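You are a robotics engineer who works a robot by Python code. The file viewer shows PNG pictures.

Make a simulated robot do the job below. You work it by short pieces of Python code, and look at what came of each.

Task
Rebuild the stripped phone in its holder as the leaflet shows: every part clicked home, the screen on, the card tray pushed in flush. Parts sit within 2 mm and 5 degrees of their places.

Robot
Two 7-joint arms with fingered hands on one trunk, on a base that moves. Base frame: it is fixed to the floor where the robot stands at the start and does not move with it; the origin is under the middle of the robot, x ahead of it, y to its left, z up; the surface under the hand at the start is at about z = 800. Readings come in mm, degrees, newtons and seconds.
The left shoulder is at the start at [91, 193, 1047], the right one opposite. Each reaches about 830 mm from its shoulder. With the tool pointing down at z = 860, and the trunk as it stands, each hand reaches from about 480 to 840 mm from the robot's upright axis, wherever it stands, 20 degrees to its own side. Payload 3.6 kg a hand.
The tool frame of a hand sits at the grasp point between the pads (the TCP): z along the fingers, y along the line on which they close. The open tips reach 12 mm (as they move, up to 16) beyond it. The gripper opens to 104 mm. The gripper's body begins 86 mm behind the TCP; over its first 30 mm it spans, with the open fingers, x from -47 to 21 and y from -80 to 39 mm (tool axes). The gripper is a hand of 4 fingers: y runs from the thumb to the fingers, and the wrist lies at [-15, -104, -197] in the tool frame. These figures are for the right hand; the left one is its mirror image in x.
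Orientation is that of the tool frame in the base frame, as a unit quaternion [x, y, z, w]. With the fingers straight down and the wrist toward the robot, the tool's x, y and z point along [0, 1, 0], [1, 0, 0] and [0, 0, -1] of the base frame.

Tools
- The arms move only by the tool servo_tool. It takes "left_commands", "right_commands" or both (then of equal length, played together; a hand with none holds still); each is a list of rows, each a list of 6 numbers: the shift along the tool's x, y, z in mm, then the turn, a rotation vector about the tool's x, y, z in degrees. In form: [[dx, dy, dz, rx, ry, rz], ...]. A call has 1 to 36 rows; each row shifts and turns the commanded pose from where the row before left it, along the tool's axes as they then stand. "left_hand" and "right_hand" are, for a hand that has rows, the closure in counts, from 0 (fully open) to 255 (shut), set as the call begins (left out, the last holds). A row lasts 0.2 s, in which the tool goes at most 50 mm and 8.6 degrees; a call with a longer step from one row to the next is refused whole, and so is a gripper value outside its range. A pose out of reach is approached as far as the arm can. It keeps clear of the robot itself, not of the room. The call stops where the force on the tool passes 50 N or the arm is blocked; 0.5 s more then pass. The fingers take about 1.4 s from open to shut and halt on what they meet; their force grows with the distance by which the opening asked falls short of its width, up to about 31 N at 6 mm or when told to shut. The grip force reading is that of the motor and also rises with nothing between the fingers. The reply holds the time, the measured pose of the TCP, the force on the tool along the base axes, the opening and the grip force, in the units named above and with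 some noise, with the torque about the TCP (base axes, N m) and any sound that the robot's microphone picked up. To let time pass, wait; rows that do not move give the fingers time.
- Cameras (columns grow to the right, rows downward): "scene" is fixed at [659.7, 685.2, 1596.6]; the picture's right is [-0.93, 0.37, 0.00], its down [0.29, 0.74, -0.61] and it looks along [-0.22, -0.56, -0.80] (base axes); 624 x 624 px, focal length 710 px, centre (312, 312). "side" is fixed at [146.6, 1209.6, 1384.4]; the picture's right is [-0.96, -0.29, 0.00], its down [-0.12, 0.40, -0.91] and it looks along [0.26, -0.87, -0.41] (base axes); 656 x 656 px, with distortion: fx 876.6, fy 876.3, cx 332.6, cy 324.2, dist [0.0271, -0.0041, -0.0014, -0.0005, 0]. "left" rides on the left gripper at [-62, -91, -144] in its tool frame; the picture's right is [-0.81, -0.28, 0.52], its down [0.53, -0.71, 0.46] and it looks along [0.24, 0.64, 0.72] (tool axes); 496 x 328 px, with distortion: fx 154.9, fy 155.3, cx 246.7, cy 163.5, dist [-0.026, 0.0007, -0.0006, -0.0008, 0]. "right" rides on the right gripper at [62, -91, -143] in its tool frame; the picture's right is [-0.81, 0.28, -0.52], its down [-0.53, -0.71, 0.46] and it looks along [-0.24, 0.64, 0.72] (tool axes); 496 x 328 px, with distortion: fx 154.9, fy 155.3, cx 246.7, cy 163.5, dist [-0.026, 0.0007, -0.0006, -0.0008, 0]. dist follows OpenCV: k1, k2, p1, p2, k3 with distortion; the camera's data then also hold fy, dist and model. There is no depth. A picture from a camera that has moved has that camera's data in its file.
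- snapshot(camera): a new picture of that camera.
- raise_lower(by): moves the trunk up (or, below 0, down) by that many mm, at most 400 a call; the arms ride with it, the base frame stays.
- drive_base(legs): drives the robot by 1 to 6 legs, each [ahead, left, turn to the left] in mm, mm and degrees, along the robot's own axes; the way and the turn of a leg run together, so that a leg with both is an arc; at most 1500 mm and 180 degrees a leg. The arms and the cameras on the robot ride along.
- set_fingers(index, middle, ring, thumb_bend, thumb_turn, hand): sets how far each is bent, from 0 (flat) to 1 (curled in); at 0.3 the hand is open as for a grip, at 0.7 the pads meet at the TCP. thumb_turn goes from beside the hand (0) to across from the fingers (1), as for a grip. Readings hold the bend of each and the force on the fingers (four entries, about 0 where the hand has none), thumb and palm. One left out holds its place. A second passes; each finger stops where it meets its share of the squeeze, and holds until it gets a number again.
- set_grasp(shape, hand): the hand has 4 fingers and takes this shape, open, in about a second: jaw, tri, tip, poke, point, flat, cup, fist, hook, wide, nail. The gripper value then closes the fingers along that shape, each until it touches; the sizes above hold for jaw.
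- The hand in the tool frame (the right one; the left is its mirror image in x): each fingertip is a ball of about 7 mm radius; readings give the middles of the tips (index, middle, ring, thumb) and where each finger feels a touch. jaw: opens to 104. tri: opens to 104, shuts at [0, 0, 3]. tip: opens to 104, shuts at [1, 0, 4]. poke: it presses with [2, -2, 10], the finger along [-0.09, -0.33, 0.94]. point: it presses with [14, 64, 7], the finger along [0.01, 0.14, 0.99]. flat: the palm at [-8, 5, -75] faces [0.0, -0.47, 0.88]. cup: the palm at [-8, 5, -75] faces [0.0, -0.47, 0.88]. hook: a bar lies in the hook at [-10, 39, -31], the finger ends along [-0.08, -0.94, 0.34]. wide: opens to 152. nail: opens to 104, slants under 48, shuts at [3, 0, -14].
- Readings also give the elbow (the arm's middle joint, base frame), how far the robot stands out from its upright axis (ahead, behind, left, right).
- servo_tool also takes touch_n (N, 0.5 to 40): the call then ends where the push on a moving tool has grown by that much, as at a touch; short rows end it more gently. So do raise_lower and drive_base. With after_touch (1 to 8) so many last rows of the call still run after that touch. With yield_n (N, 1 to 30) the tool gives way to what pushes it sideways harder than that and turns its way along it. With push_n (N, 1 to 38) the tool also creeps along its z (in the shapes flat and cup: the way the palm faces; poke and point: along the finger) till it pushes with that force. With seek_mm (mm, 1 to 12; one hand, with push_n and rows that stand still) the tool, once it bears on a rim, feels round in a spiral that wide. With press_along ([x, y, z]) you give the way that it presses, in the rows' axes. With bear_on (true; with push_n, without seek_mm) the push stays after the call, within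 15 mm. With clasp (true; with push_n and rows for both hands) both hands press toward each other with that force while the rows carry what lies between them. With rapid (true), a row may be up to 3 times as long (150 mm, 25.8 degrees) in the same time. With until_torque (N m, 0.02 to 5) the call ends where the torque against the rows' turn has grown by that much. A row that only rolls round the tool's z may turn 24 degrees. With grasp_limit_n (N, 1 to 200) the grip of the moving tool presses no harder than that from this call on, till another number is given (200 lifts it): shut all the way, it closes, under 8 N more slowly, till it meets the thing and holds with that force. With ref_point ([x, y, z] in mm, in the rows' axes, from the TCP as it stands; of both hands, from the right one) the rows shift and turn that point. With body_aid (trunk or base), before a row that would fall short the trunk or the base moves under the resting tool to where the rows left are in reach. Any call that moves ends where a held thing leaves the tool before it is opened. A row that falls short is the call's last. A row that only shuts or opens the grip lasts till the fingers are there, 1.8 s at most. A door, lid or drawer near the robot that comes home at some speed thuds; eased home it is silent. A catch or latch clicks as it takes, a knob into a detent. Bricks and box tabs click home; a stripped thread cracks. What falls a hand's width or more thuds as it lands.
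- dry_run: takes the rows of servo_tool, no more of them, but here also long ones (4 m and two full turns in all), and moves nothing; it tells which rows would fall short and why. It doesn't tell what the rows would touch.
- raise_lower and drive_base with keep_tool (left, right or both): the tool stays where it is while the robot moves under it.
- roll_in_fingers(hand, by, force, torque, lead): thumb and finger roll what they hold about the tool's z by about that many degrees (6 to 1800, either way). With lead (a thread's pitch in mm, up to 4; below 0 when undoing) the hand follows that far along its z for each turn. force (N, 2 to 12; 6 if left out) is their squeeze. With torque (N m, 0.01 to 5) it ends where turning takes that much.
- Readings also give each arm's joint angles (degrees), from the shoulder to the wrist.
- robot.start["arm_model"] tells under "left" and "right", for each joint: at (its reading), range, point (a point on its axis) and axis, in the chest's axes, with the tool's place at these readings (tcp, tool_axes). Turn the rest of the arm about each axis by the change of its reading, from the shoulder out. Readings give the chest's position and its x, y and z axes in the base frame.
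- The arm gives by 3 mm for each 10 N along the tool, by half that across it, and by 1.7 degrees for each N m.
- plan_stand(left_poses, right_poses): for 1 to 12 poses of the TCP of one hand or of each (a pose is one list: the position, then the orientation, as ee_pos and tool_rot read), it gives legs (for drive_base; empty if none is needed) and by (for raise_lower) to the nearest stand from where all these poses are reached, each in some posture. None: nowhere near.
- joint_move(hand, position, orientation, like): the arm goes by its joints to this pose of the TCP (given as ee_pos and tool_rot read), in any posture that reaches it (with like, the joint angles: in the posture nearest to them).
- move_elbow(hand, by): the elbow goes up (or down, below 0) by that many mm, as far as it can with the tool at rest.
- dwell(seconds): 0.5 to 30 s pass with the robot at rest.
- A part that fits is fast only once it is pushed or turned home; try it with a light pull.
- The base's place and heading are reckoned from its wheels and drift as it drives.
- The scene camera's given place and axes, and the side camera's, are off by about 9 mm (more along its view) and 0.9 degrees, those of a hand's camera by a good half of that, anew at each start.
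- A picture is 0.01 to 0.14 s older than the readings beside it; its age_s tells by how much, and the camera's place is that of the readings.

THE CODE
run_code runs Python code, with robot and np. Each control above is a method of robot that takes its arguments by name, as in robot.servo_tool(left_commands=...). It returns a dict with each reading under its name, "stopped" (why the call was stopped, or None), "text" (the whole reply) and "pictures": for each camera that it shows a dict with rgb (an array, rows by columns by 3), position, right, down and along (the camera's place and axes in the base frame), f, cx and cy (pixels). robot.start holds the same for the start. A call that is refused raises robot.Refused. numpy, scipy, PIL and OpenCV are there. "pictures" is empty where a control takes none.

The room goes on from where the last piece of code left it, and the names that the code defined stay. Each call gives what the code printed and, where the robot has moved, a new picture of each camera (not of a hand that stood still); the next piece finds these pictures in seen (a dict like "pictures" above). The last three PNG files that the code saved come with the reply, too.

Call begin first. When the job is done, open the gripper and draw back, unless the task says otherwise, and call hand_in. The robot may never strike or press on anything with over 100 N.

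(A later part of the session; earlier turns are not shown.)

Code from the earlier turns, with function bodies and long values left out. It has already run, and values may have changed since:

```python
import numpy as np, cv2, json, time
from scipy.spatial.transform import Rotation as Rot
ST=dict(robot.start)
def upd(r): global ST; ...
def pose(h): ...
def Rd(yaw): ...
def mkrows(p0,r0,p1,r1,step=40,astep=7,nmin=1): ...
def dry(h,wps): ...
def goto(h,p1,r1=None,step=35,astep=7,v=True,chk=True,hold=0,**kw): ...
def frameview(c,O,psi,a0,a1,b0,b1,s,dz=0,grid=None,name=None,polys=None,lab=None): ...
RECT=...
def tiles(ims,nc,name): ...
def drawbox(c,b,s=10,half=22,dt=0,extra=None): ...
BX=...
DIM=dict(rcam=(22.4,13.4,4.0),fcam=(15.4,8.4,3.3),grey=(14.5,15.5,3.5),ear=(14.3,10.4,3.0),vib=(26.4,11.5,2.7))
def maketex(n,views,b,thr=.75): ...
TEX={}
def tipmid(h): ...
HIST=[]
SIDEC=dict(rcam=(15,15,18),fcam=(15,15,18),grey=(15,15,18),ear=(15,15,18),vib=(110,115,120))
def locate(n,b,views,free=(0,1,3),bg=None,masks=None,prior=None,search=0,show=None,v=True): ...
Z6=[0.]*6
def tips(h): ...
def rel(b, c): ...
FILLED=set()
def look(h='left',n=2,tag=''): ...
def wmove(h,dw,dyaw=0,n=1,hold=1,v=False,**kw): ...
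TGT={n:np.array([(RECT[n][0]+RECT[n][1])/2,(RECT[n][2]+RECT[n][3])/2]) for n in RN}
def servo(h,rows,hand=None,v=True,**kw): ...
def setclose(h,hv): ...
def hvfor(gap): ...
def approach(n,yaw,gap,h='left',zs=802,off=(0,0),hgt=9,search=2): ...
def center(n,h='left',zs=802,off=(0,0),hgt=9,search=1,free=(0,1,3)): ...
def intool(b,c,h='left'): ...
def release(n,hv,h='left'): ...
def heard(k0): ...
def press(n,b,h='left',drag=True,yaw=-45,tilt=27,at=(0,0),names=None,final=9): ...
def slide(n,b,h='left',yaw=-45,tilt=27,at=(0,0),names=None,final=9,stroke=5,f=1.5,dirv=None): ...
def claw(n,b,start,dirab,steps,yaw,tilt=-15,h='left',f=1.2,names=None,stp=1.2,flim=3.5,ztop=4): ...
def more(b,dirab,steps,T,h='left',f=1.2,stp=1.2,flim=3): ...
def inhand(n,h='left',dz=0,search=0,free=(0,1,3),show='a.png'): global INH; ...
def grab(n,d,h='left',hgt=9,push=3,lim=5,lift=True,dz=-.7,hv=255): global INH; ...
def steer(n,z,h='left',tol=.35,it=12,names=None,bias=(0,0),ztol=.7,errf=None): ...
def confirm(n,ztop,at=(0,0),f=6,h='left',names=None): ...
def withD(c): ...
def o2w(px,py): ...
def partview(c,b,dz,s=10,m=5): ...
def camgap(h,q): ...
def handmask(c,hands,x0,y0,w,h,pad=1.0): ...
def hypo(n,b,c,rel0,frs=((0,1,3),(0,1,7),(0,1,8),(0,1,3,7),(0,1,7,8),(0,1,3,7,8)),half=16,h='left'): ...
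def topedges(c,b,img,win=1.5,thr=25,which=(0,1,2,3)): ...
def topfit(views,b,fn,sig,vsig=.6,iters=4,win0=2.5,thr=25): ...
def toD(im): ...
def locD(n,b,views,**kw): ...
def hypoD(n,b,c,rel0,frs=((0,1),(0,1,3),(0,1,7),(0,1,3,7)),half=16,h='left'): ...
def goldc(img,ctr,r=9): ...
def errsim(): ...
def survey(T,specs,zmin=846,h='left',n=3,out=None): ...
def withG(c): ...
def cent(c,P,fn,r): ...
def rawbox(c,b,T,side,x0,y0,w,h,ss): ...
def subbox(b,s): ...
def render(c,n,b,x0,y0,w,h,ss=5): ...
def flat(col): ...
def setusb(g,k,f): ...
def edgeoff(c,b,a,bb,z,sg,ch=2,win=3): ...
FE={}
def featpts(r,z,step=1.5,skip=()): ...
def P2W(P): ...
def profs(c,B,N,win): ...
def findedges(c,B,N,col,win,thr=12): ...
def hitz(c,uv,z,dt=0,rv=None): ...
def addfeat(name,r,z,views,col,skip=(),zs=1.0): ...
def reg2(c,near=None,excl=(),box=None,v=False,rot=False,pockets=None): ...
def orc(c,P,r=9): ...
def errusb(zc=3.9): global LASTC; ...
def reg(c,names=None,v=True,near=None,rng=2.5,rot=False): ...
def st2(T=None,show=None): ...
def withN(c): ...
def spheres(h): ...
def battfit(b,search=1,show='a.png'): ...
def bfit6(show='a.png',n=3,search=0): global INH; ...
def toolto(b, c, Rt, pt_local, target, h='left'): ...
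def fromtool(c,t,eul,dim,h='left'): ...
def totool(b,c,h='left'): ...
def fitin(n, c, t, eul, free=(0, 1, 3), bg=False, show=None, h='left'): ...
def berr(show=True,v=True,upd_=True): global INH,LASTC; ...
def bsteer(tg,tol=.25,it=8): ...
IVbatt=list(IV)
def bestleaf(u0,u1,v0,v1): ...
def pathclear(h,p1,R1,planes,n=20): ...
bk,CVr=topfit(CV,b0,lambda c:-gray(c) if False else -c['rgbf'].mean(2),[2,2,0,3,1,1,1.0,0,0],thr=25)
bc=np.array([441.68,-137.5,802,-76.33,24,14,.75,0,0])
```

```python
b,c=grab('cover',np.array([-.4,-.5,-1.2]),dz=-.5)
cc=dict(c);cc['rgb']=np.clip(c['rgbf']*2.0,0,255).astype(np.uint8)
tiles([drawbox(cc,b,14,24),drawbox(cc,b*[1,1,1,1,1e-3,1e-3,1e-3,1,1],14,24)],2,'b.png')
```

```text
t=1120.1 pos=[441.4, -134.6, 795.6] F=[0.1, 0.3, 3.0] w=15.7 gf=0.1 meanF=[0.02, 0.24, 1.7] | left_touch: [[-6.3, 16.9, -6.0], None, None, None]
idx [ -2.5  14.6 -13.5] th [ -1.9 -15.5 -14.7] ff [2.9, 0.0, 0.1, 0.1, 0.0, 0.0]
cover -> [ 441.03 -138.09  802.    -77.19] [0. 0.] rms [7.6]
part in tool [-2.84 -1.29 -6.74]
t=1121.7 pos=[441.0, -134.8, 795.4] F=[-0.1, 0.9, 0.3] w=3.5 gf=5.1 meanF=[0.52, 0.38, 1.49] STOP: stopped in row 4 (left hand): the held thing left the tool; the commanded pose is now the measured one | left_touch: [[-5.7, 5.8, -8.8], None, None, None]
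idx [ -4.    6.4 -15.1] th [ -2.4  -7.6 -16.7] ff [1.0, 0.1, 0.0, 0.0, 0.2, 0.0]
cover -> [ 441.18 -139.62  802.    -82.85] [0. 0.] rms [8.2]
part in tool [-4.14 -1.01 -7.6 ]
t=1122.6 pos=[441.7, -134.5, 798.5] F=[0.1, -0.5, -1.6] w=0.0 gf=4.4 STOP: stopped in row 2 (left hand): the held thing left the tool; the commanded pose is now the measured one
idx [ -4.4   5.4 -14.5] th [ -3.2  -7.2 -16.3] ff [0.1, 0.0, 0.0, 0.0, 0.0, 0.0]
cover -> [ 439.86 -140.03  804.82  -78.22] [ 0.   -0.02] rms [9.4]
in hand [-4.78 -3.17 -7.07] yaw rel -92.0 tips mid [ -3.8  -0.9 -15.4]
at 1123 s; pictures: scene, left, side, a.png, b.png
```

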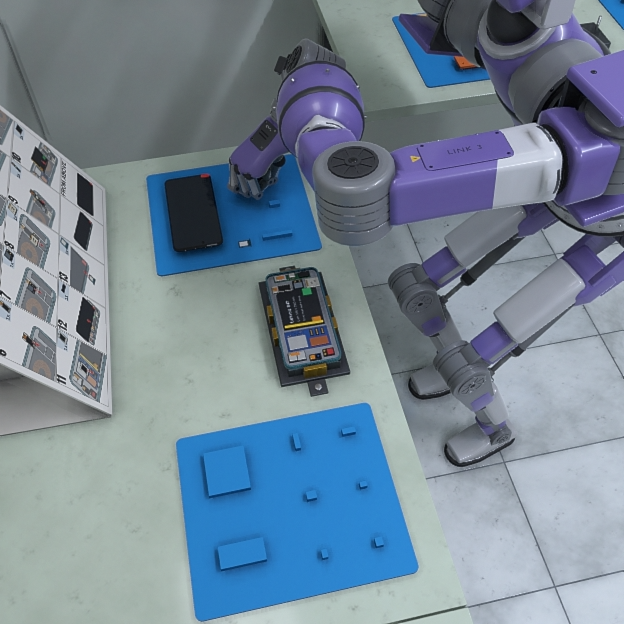

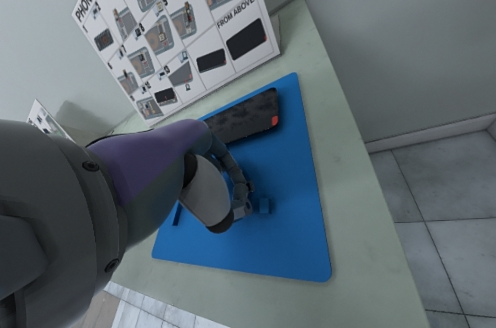

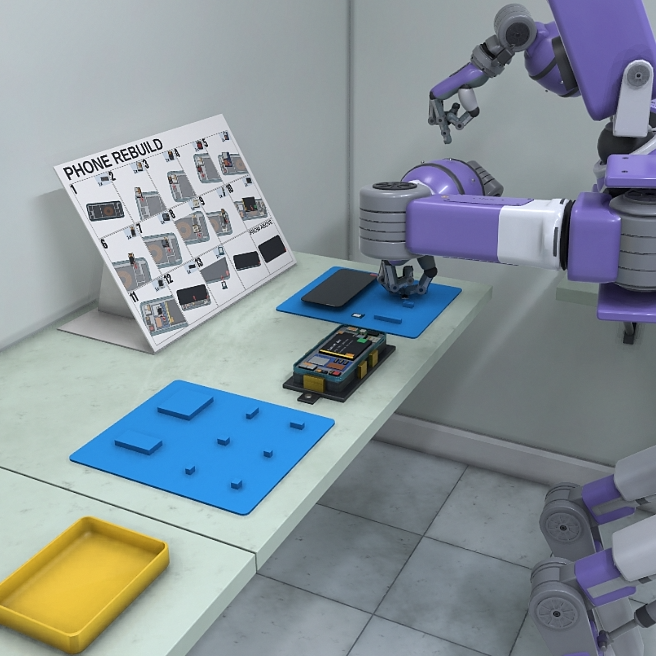

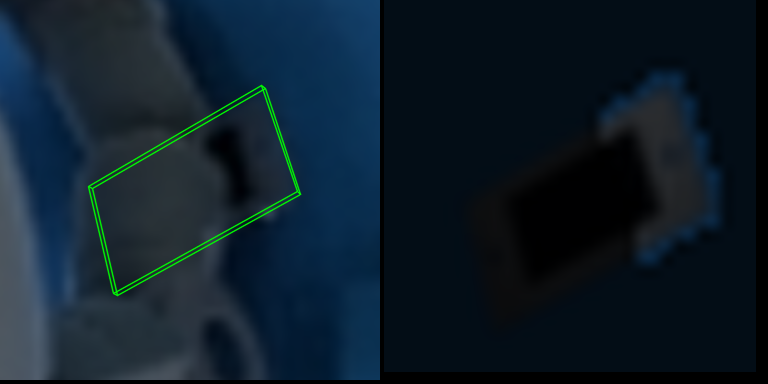

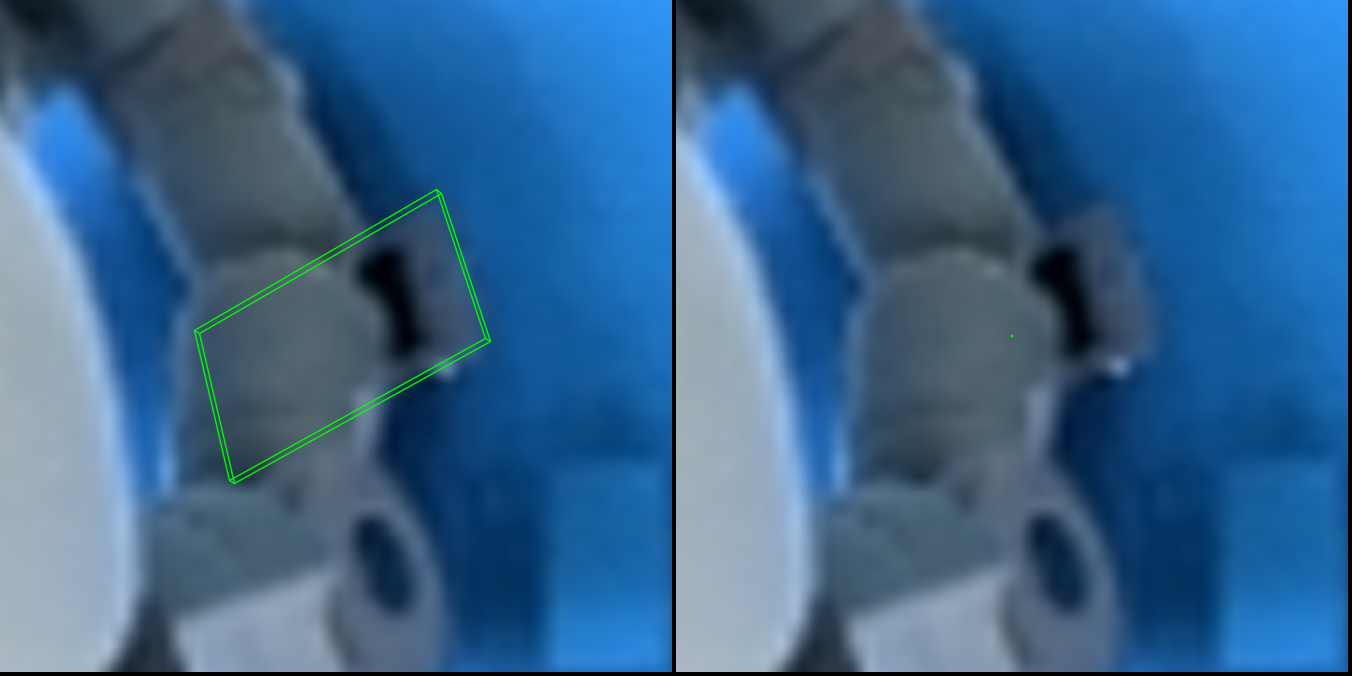

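```python
wmove('left',np.array([0,0,14.]),n=3,v=True)
setclose('left',hvfor(30))
c=look('left',3);b=locate('cover',BX['cover'],[c],bg=True,masks=[c['occ']],search=3,show='a.png')
for x in HIST:
    r=x[4]
    if r.get('left_shape')=='nail' and r.get('left_touch') and r['left_touch'][3] is not None and x[3].get('push_n'):
        print(r['time'],x[2],r['left_touch'][0],r['left_touch'][3],r['left_fingertips'][0],r['left_fingertips'][3],r['left_finger forces'],r['left_wrist_force'])
```

```text
t=1123.4 pos=[440.7, -133.9, 813.2] F=[0.8, 0.1, -0.2] w=0.0 gf=5.1
cover -> [ 441.97 -138.8   802.    -81.91] [0. 0.] rms [10.2]
191.4 255 [-1.8, 9.7, -8.3] [-0.6, -7.7, -11.0] [-3.0, 11.9, -13.5] [-2.4, -13.4, -14.6] [6.2, 0.0, 0.1, 0.0, 4.0, 0.0] [0.6, -0.4, 3.2]
254.0 None [-6.2, 11.2, -7.6] [-2.0, -16.3, -7.3] [-3.2, 14.9, -13.2] [-1.8, -15.6, -14.2] [3.4, 0.0, 0.0, 0.0, 0.5, 0.0] [0.9, -0.9, 3.3]
255.5 255 [-3.8, 10.8, -7.9] [-0.2, -7.7, -9.6] [-3.2, 12.6, -14.4] [-2.4, -13.7, -14.4] [8.4, 0.0, 0.1, 0.0, 5.1, 0.1] [-0.1, -0.6, 3.4]
365.5 246 [-1.5, 8.3, -9.1] [0.1, -6.2, -10.6] [-2.7, 11.2, -14.4] [-3.0, -12.2, -15.7] [5.3, 0.1, 0.0, 0.0, 3.8, 0.0] [0.9, 0.2, 2.7]
391.1 255 [-2.0, 9.3, -8.7] [-0.9, -8.4, -9.2] [-3.2, 12.3, -14.0] [-2.5, -13.4, -15.3] [5.7, 0.0, 0.0, 0.0, 4.0, 0.0] [-0.7, 0.9, 2.6]
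549.0 255 [-3.1, 8.7, -8.2] [-1.1, -6.1, -9.7] [-4.0, 11.1, -14.0] [-2.4, -11.4, -14.6] [5.9, 0.1, 0.0, 0.0, 4.2, 0.1] [0.6, 0.6, 4.3]
563.5 255 [-1.2, 9.5, -8.0] [-0.7, -7.0, -8.4] [-3.1, 11.1, -14.0] [-2.6, -11.7, -16.3] [5.0, 0.0, 0.0, 0.1, 3.3, 0.0] [1.6, 0.4, 3.5]
628.3 255 [-2.5, 9.4, -7.8] [-0.6, -8.9, -8.9] [-3.4, 12.7, -13.3] [-2.2, -13.0, -14.8] [5.8, 0.0, 0.0, 0.0, 3.4, 0.0] [1.9, 0.7, 3.2]
729.6 None [-5.6, 15.8, -7.3] [-3.2, -17.4, -6.9] [-3.1, 15.6, -14.6] [-2.3, -17.1, -15.6] [3.2, 0.0, 0.1, 0.1, 0.5, 0.0] [-0.1, 0.9, 4.0]
731.0 255 [-0.5, 9.3, -8.0] [-0.5, -8.7, -8.1] [-2.9, 12.6, -13.6] [-4.1, -13.9, -15.8] [5.2, 0.0, 0.0, 0.1, 4.6, 0.0] [-0.1, 0.4, 2.4]
858.1 255 [-3.3, 7.8, -7.7] [-2.1, -6.9, -10.5] [-2.7, 9.4, -13.4] [-1.7, -12.2, -16.2] [5.3, 0.1, 0.0, 0.0, 3.2, 0.0] [0.3, 0.3, 1.9]
at 1125 s; pictures: scene, left, side, a.png
```

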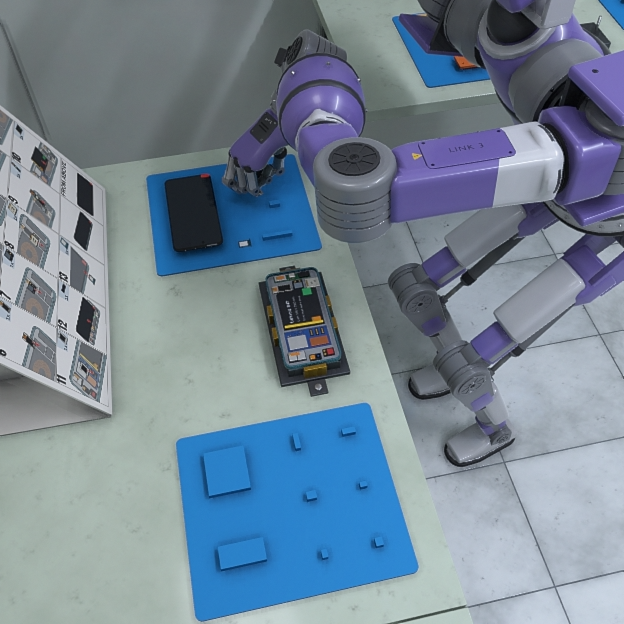

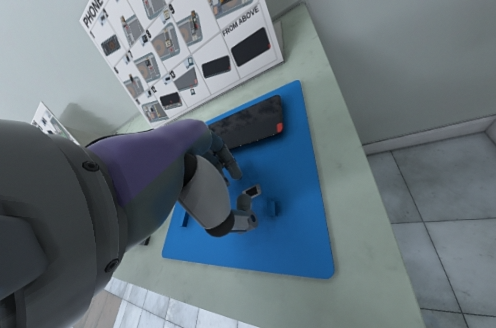

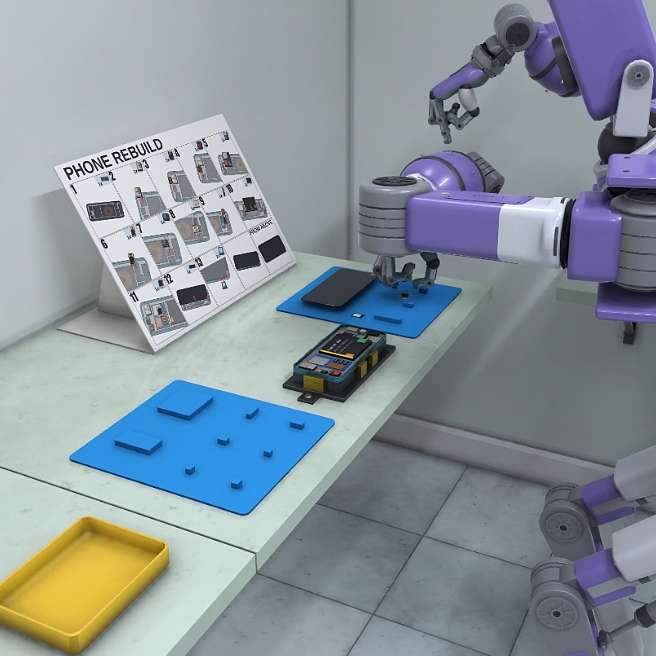

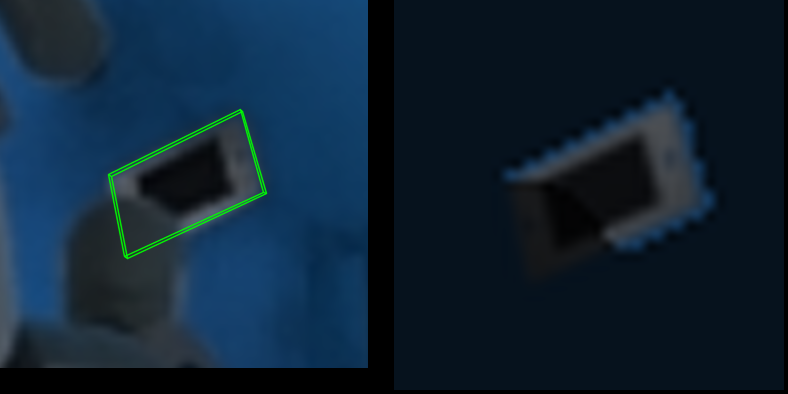

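```python
BX['cover']=b.copy()
setclose('left',hvfor(27))
R=Rd(b[3]+90)*Rot.from_euler('x',1.5,degrees=True);print('thumb dir z',R.apply([0,-1,0]))
if R.apply([0,-1,0])[2]>0: R=Rd(b[3]+90)*Rot.from_euler('x',-1.5,degrees=True)
m=tipmid('left');G_=b[:3].copy();p=G_-R.apply([m[0],m[1],-6])+[0,0,9]
goto('left',p,R,step=6,hold=1,v=False)
b,d=center('cover')
wmove('left',np.array([d[0],d[1],d[2]-4]),n=2);wmove('left',np.array([0,0,-3.]),n=2,hold=0)
r=servo('left',[Z6]*8,push_n=5);print(tips('left'),r['left_touch'])
c=look('left',2);b=locate('cover',BX['cover'],[c],bg=True,masks=[c['occ']],search=1,show='a.png');print(intool(b,c,'left'))
```

```text
thumb dir z [-0.99 -0.14  0.03]
cover -> [ 442.08 -140.19  802.    -82.35] [0. 0.] rms [7.3]
moved since survey [ 0.1  -1.39] -0.4 hand off by [-1.36  0.84  0.83] idx [ -2.7  17.1 -13.7] th [ -2.8 -18.1 -15.3] ff [0.1, 0.0, 0.1, 0.0, 0.0, 0.1]
t=1130.4 pos=[440.3, -136.9, 794.9] F=[-0.2, 0.1, 5.1] w=19.9 gf=0.1 meanF=[-0.51, 0.4, 3.32] | left_touch: [[-5.5, 12.8, -6.8], None, None, [-1.0, -18.4, -7.5]]
idx [ -2.7  17.1 -13.7] th [ -1.9 -17.4 -14.8] ff [0.3, 0.0, 0.1, 0.0, 4.5, 0.1] [[-5.5, 12.8, -6.8], None, None, [-1.0, -18.4, -7.5]]
cover -> [ 440.84 -140.45  802.    -80.88] [0. 0.] rms [7.7]
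[-3.24 -0.16 -7.01]
at 1130 s; pictures: scene, left, side, a.png
```

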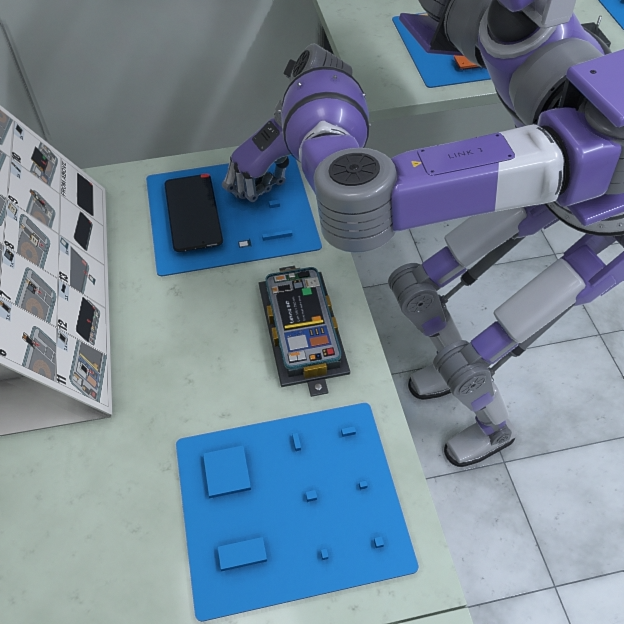

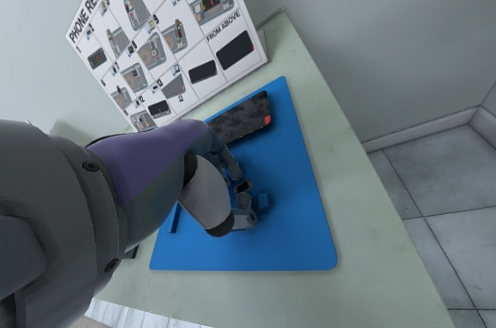

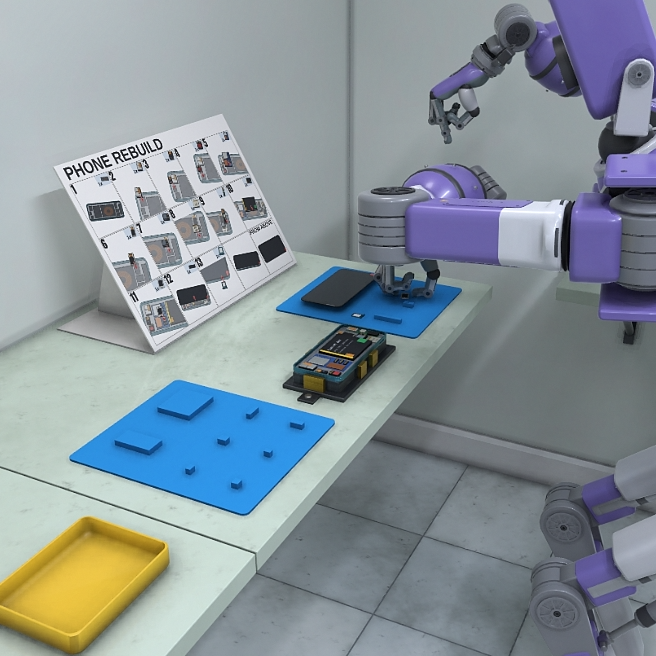

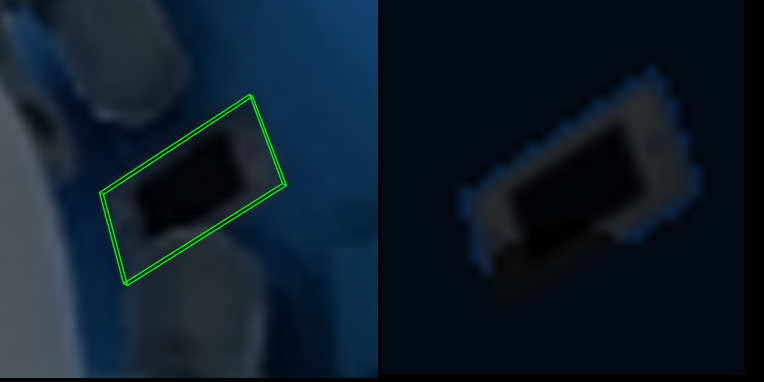

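```python
r=servo('left',[Z6]*8,hand=255,push_n=5,grasp_limit_n=3);print(tips('left'),r['left_touch'])
c=look('left',3);b=locate('cover',b,[c],bg=True,masks=[c['occ']],search=2,show='a.png');INH=rel(b,c);print(intool(b,c,'left'))
cc=dict(c);cc['rgb']=np.clip(c['rgbf']*2.0,0,255).astype(np.uint8)
tiles([drawbox(cc,b,14,24),drawbox(cc,b*[1,1,1,1,1e-3,1e-3,1e-3,1,1],14,24)],2,'b.png')
```

```text
t=1132.2 pos=[442.4, -136.9, 796.9] F=[2.6, -0.3, 4.7] w=10.5 gf=3.3 meanF=[0.67, 0.03, 5.02] | left_touch: [[-3.4, 8.5, -7.5], None, None, [0.8, -9.0, -7.6]]
idx [ -3.6  11.8 -14.2] th [ -1.8 -13.1 -16. ] ff [4.9, 0.0, 0.0, 0.0, 2.4, 0.0] [[-3.4, 8.5, -7.5], None, None, [0.8, -9.0, -7.6]]
cover -> [ 441.46 -139.28  802.    -84.08] [0. 0.] rms [9.3]
[-2.66 -1.01 -6.52]
at 1132 s; pictures: scene, left, side, a.png, b.png
```

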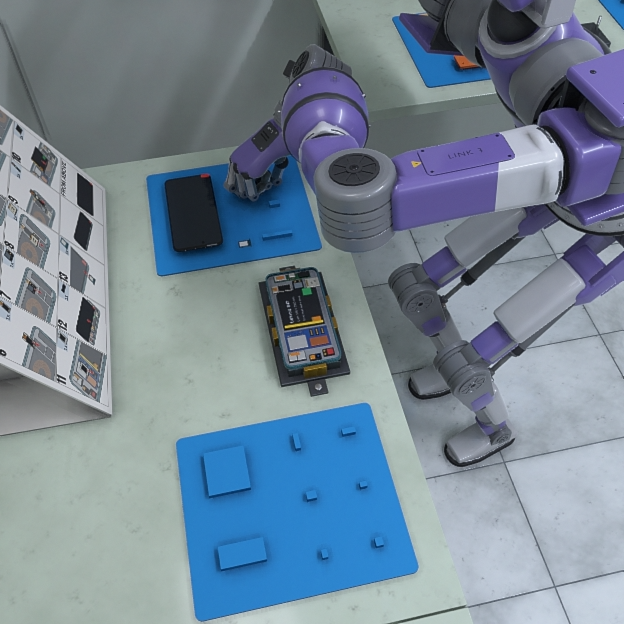

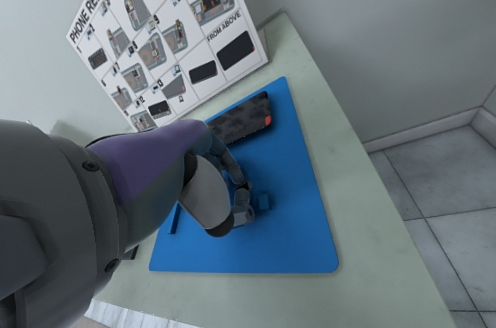

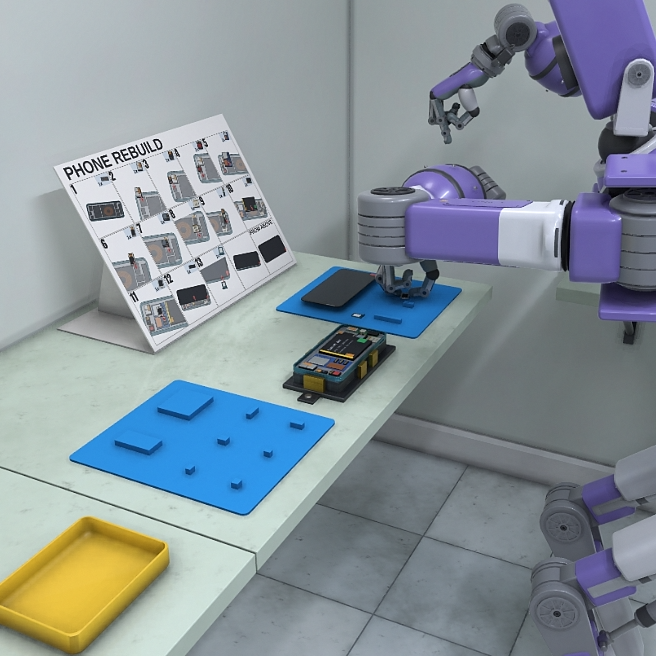

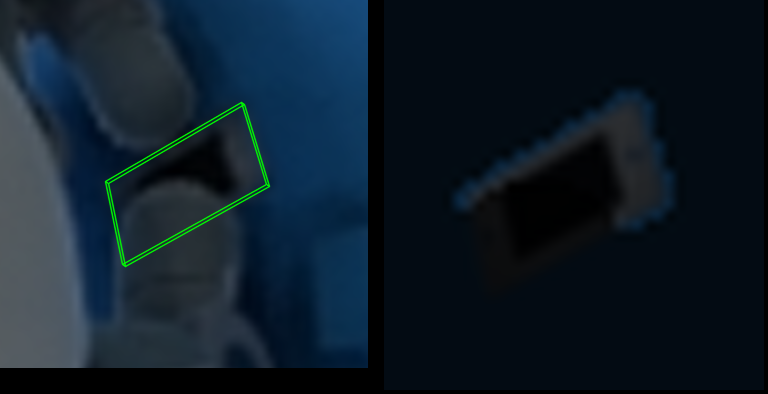

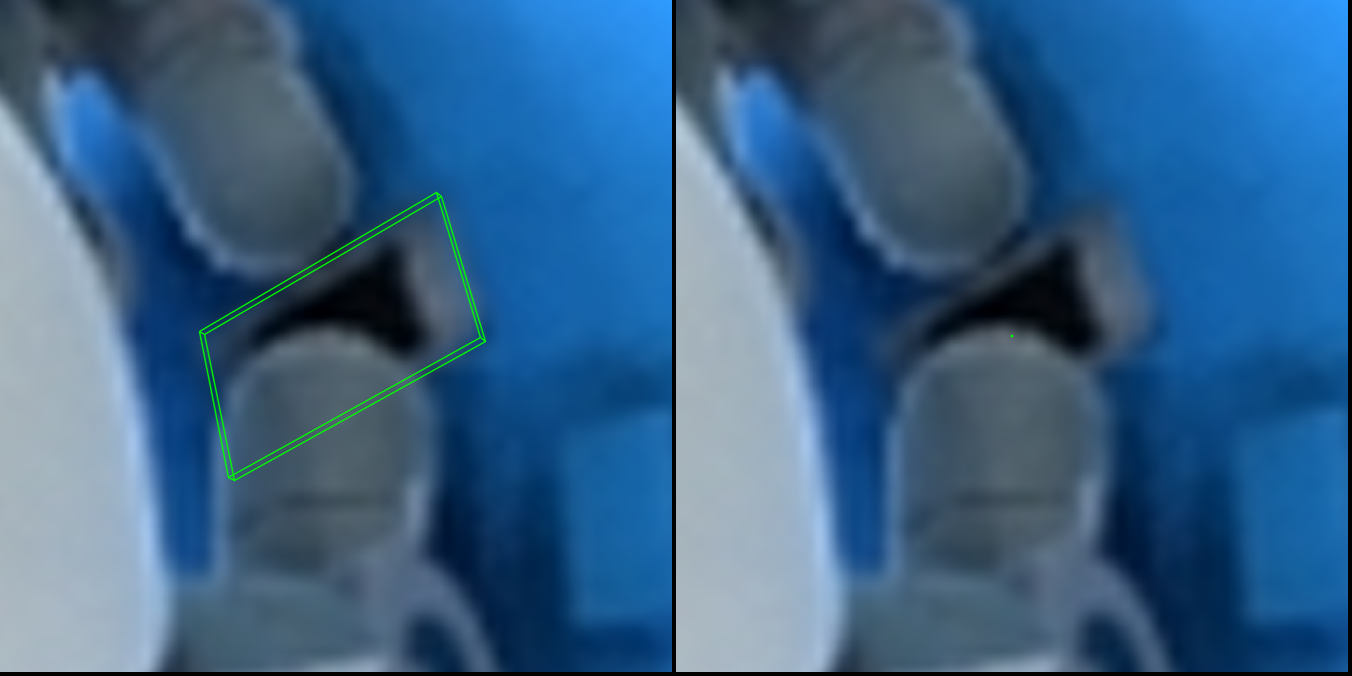

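```python
r=wmove('left',np.array([0,0,6.]),n=4,v=True);print(tips('left'),r.get('left_touch'))
if not r['stopped']:
    r=wmove('left',np.array([0,0,20.]),n=4,v=True);print(tips('left'),r.get('left_touch'))
b,c=inhand('cover',dz=0)
cc=dict(c);cc['rgb']=np.clip(c['rgbf']*2.0,0,255).astype(np.uint8)
tiles([drawbox(cc,b,14,24),drawbox(cc,b*[1,1,1,1,1e-3,1e-3,1e-3,1,1],14,24)],2,'b.png')
```

```text
t=1133.6 pos=[441.7, -134.4, 797.8] F=[0.5, -0.5, 0.3] w=0.0 gf=0.0 STOP: stopped in row 5 (left hand): the held thing left the tool; the commanded pose is now the measured one
idx [ -4.    6.1 -13.7] th [ -2.7  -8.6 -14.8] ff [0.1, 0.0, 0.1, 0.0, 0.1, 0.1] None
cover -> [ 439.76 -139.98  804.11  -81.49] [ 0.01 -0.  ] rms [7.8]
in hand [-4.05 -2.59 -6.57] yaw rel -89.8 tips mid [ -3.35  -1.25 -14.25]
at 1134 s; pictures: scene, left, side, a.png, b.png
```

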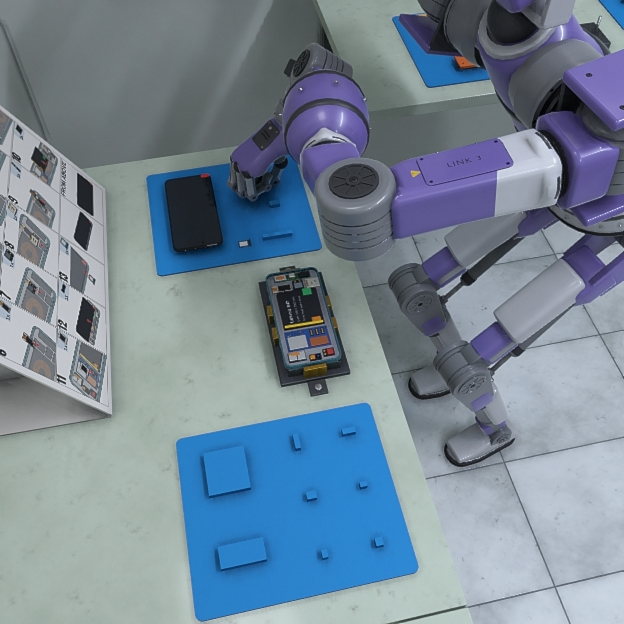

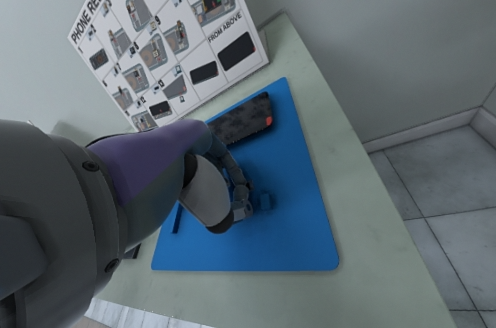

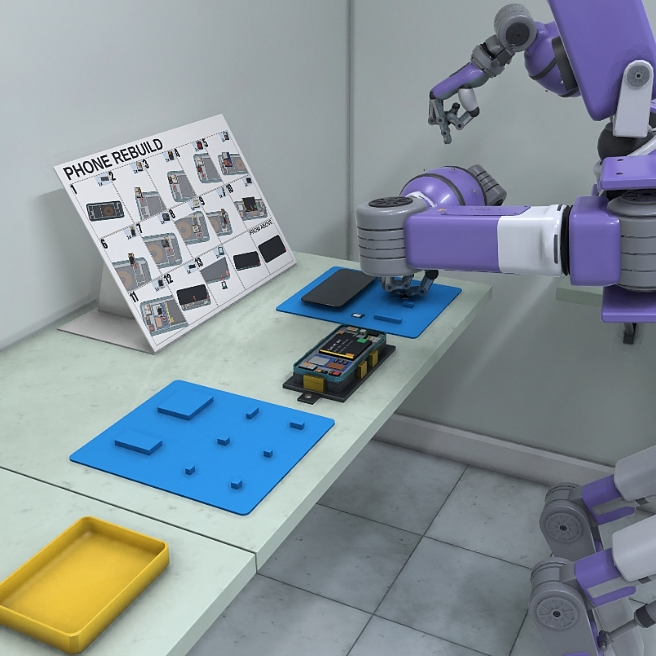

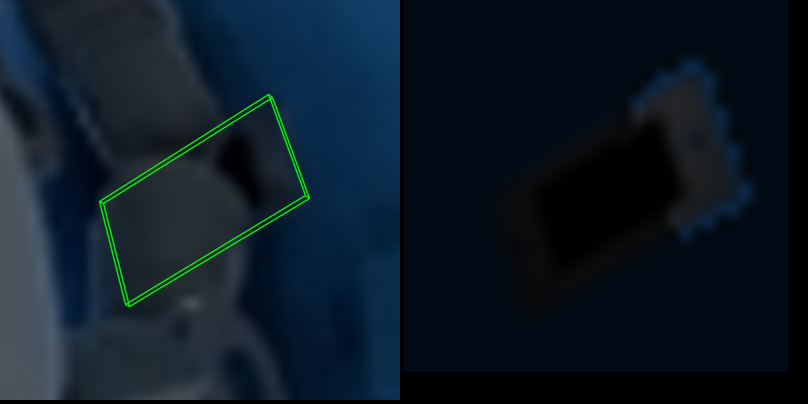

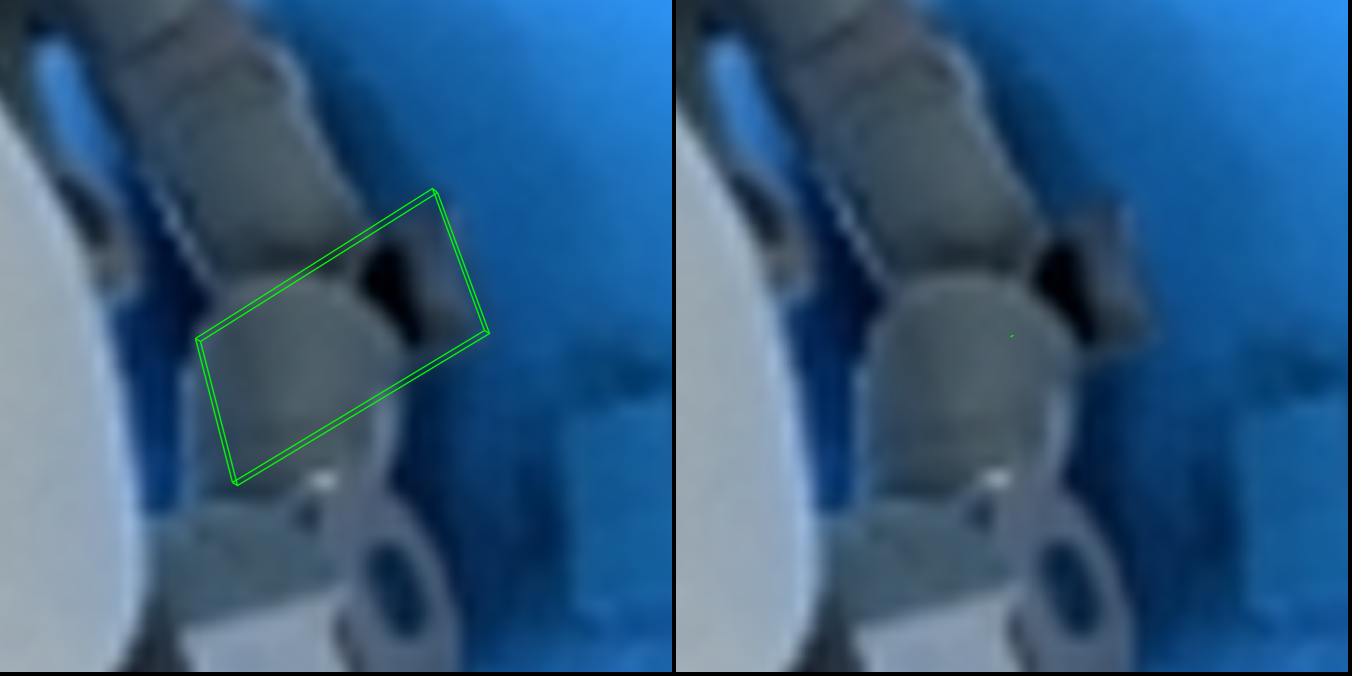

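```python
wmove('left',np.array([0,0,14.]),n=3,v=True)
setclose('left',hvfor(30))
c=look('left',3);b=locate('cover',BX['cover'],[c],bg=True,masks=[c['occ']],search=3);BX['cover']=b.copy()
tiles([frameview(c_,[0,0,z],0,360,620,-280,20,3,grid=20) for c_,z in ((CVr[1],802),(CVr[3],802),(CVr[4],802),(CVr[4],813))],2,'a.png')
```

```text
t=1134.9 pos=[440.5, -135.5, 811.9] F=[-0.3, 0.3, 0.3] w=0.0 gf=2.4
cover -> [ 441.67 -139.18  802.    -87.05] [0. 0.] rms [6.5]
at 1137 s; pictures: scene, left, side, a.png
```

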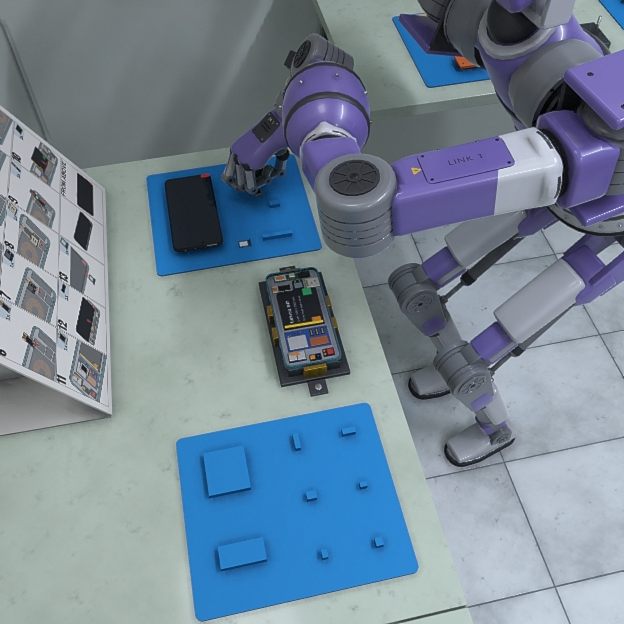

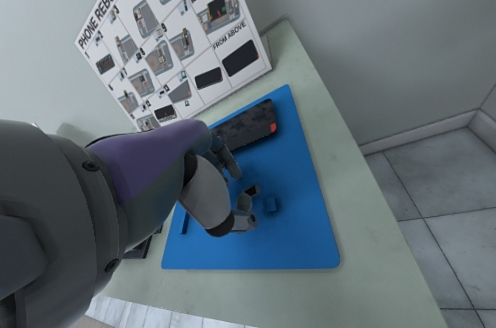

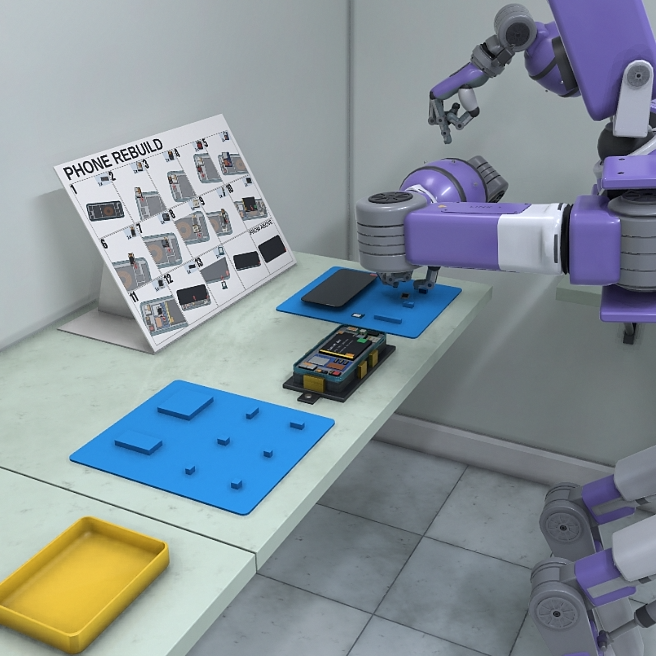

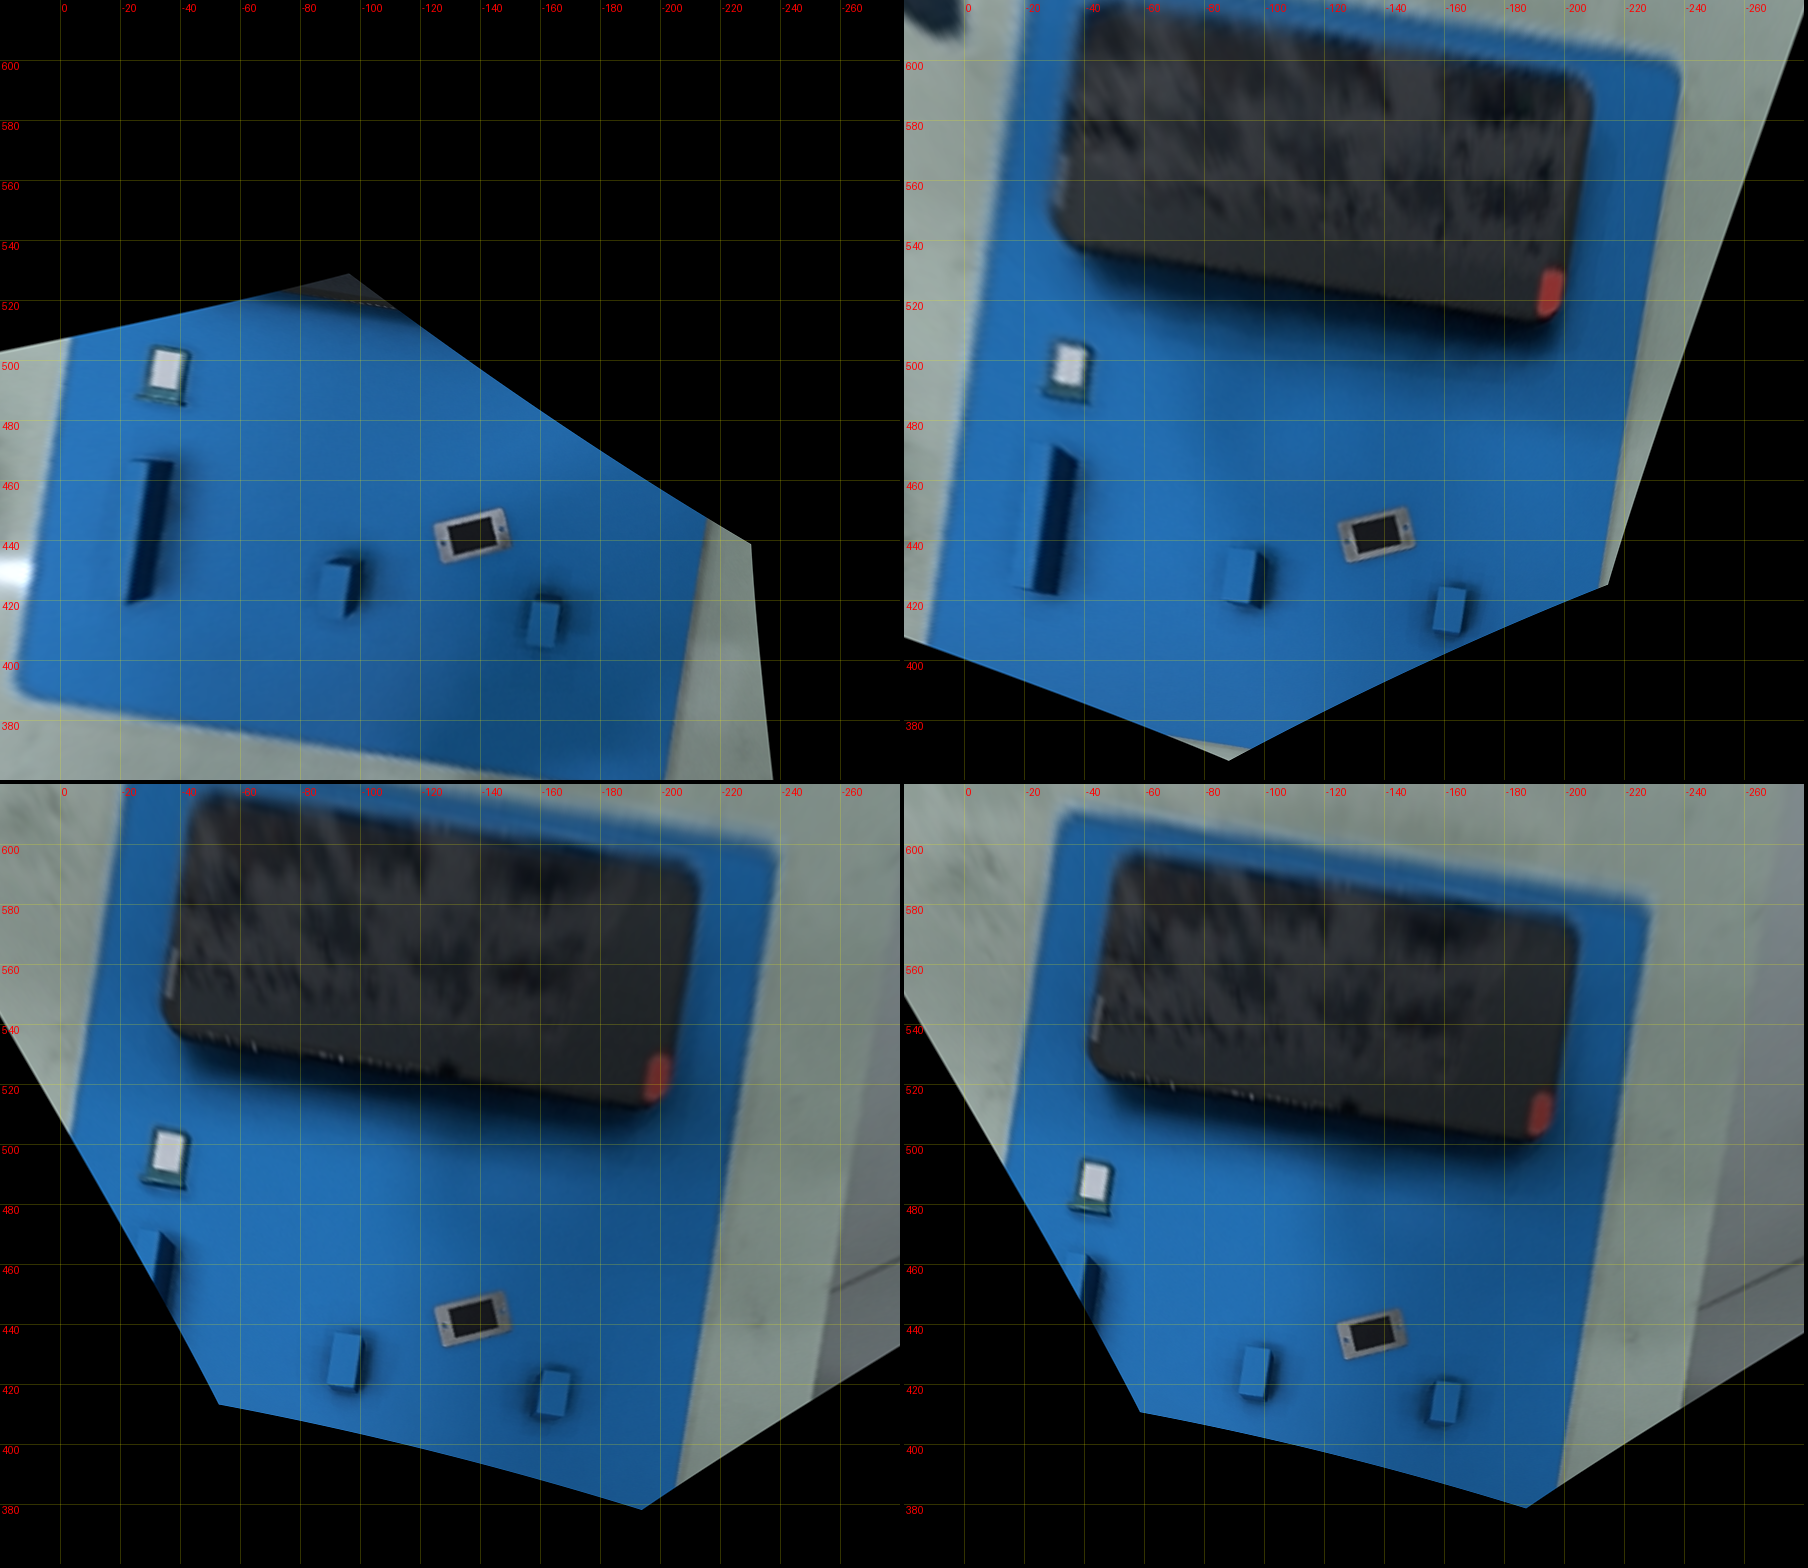

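```python
def nailset(n,yaw,tilt=-1.3,gap=24,push=5,off=(0,0),zs=802,roll=0):
    setclose('left',hvfor(gap))
    R=Rd(yaw)*Rot.from_euler('xy',[tilt,roll],degrees=True);m=tipmid('left');G_=BX[n][:3]+R.apply([off[0],off[1],0]);G_[2]=zs
    goto('left',G_-R.apply([m[0],m[1],-6])+[0,0,9],R,step=6,hold=1,v=False)
    b,d=center(n,zs=zs,off=off,free=(0,1))
    wmove('left',np.array([d[0],d[1],d[2]-4]),n=2);wmove('left',np.array([0,0,-3.]),n=2,hold=0)
    r=servo('left',[Z6]*8,push_n=push);print(tips('left'),r.get('left_touch'));return b
def showh(b,c,g=2.0,s=14,hf=24,name='b.png'):
    cc=dict(c);cc['rgb']=np.clip(c['rgbf']*g,0,255).astype(np.uint8)
    tiles([drawbox(cc,b,s,hf),drawbox(cc,b*[1,1,1,1,1e-3,1e-3,1e-3,1,1],s,hf)],2,name)
BX['cover'][3]=-85
b=nailset('cover',6,push=8)
r=servo('left',[Z6]*8,hand=255,push_n=8,grasp_limit_n=2);print(tips('left'),r.get('left_touch'))
r=servo('left',[Z6]*5,push_n=8);print(tips('left'),r.get('left_touch'))
c=look('left',3);b=locate('cover',b,[c],bg=True,masks=[c['occ']],search=2);INH=rel(b,c);print(intool(b,c,'left'))
r=wmove('left',np.array([0,0,16.]),n=2,hold=3,v=True);print(tips('left'),r.get('left_touch'))
b,c=inhand('cover',dz=0,show=None);showh(b,c)
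```

```text
cover -> [ 442.37 -138.72  802.    -85.  ] [0. 0.] rms [7.3]
moved since survey [0.7  0.47] 0.0 hand off by [-0.31  0.41  0.2 ] idx [ -3.1  14.5 -12.1] th [ -1.6 -15.9 -14.6] ff [0.1, 0.1, 0.0, 0.1, 0.0, 0.1]
t=1142.1 pos=[442.9, -137.0, 795.4] F=[-0.3, 1.1, 10.6] w=17.0 gf=0.0 meanF=[-0.2, 0.75, 6.7] | left_touch: [[-5.3, 11.9, -7.8], None, None, [-1.3, -17.2, -8.5]]
idx [ -2.8  15.4 -13.5] th [ -1.6 -15.9 -14.6] ff [3.6, 0.0, 0.0, 0.0, 5.5, 0.0] [[-5.3, 11.9, -7.8], None, None, [-1.3, -17.2, -8.5]]
t=1143.9 pos=[442.5, -137.2, 795.2] F=[-2.9, 0.1, 9.4] w=11.1 gf=2.1 meanF=[-0.35, 0.69, 7.77] | left_touch: [[-4.4, 10.6, -7.8], None, None, [-0.4, -11.0, -8.3]]
idx [ -3.6  11.  -13.3] th [ -2.  -14.2 -15.4] ff [5.4, 0.0, 0.0, 0.0, 6.2, 0.0] [[-4.4, 10.6, -7.8], None, None, [-0.4, -11.0, -8.3]]
t=1145.1 pos=[442.4, -137.2, 795.3] F=[-0.9, 0.6, 6.6] w=11.0 gf=2.2 meanF=[-0.97, 1.09, 8.05] | left_touch: [[-3.4, 10.7, -7.9], None, None, [-0.2, -10.9, -7.6]]
idx [ -3.6  11.  -13.3] th [ -2.  -14.2 -15.4] ff [4.4, 0.1, 0.0, 0.0, 4.8, 0.0] [[-3.4, 10.7, -7.9], None, None, [-0.2, -10.9, -7.6]]
cover -> [ 441.09 -139.1   802.    -87.68] [0. 0.] rms [7.7]
[-1.84 -1.63 -7.28]
t=1146.1 pos=[442.2, -136.8, 801.9] F=[0.6, 0.1, -0.9] w=0.1 gf=0.0 STOP: stopped in row 3 (left hand): the held thing left the tool; the commanded pose is now the measured one
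idx [ -3.6   6.4 -12.6] th [ -2.8  -9.  -14.6] ff [0.1, 0.0, 0.0, 0.0, 0.0, 0.1] None
cover -> [ 438.39 -137.46  809.01  -84.81] [ 0.17 -0.3 ] rms [6.8]
in hand [ 0.19 -4.18 -7.37] yaw rel -90.8 tips mid [ -3.2  -1.3 -13.6]
at 1146 s; pictures: scene, left, side, a.png, b.png
```

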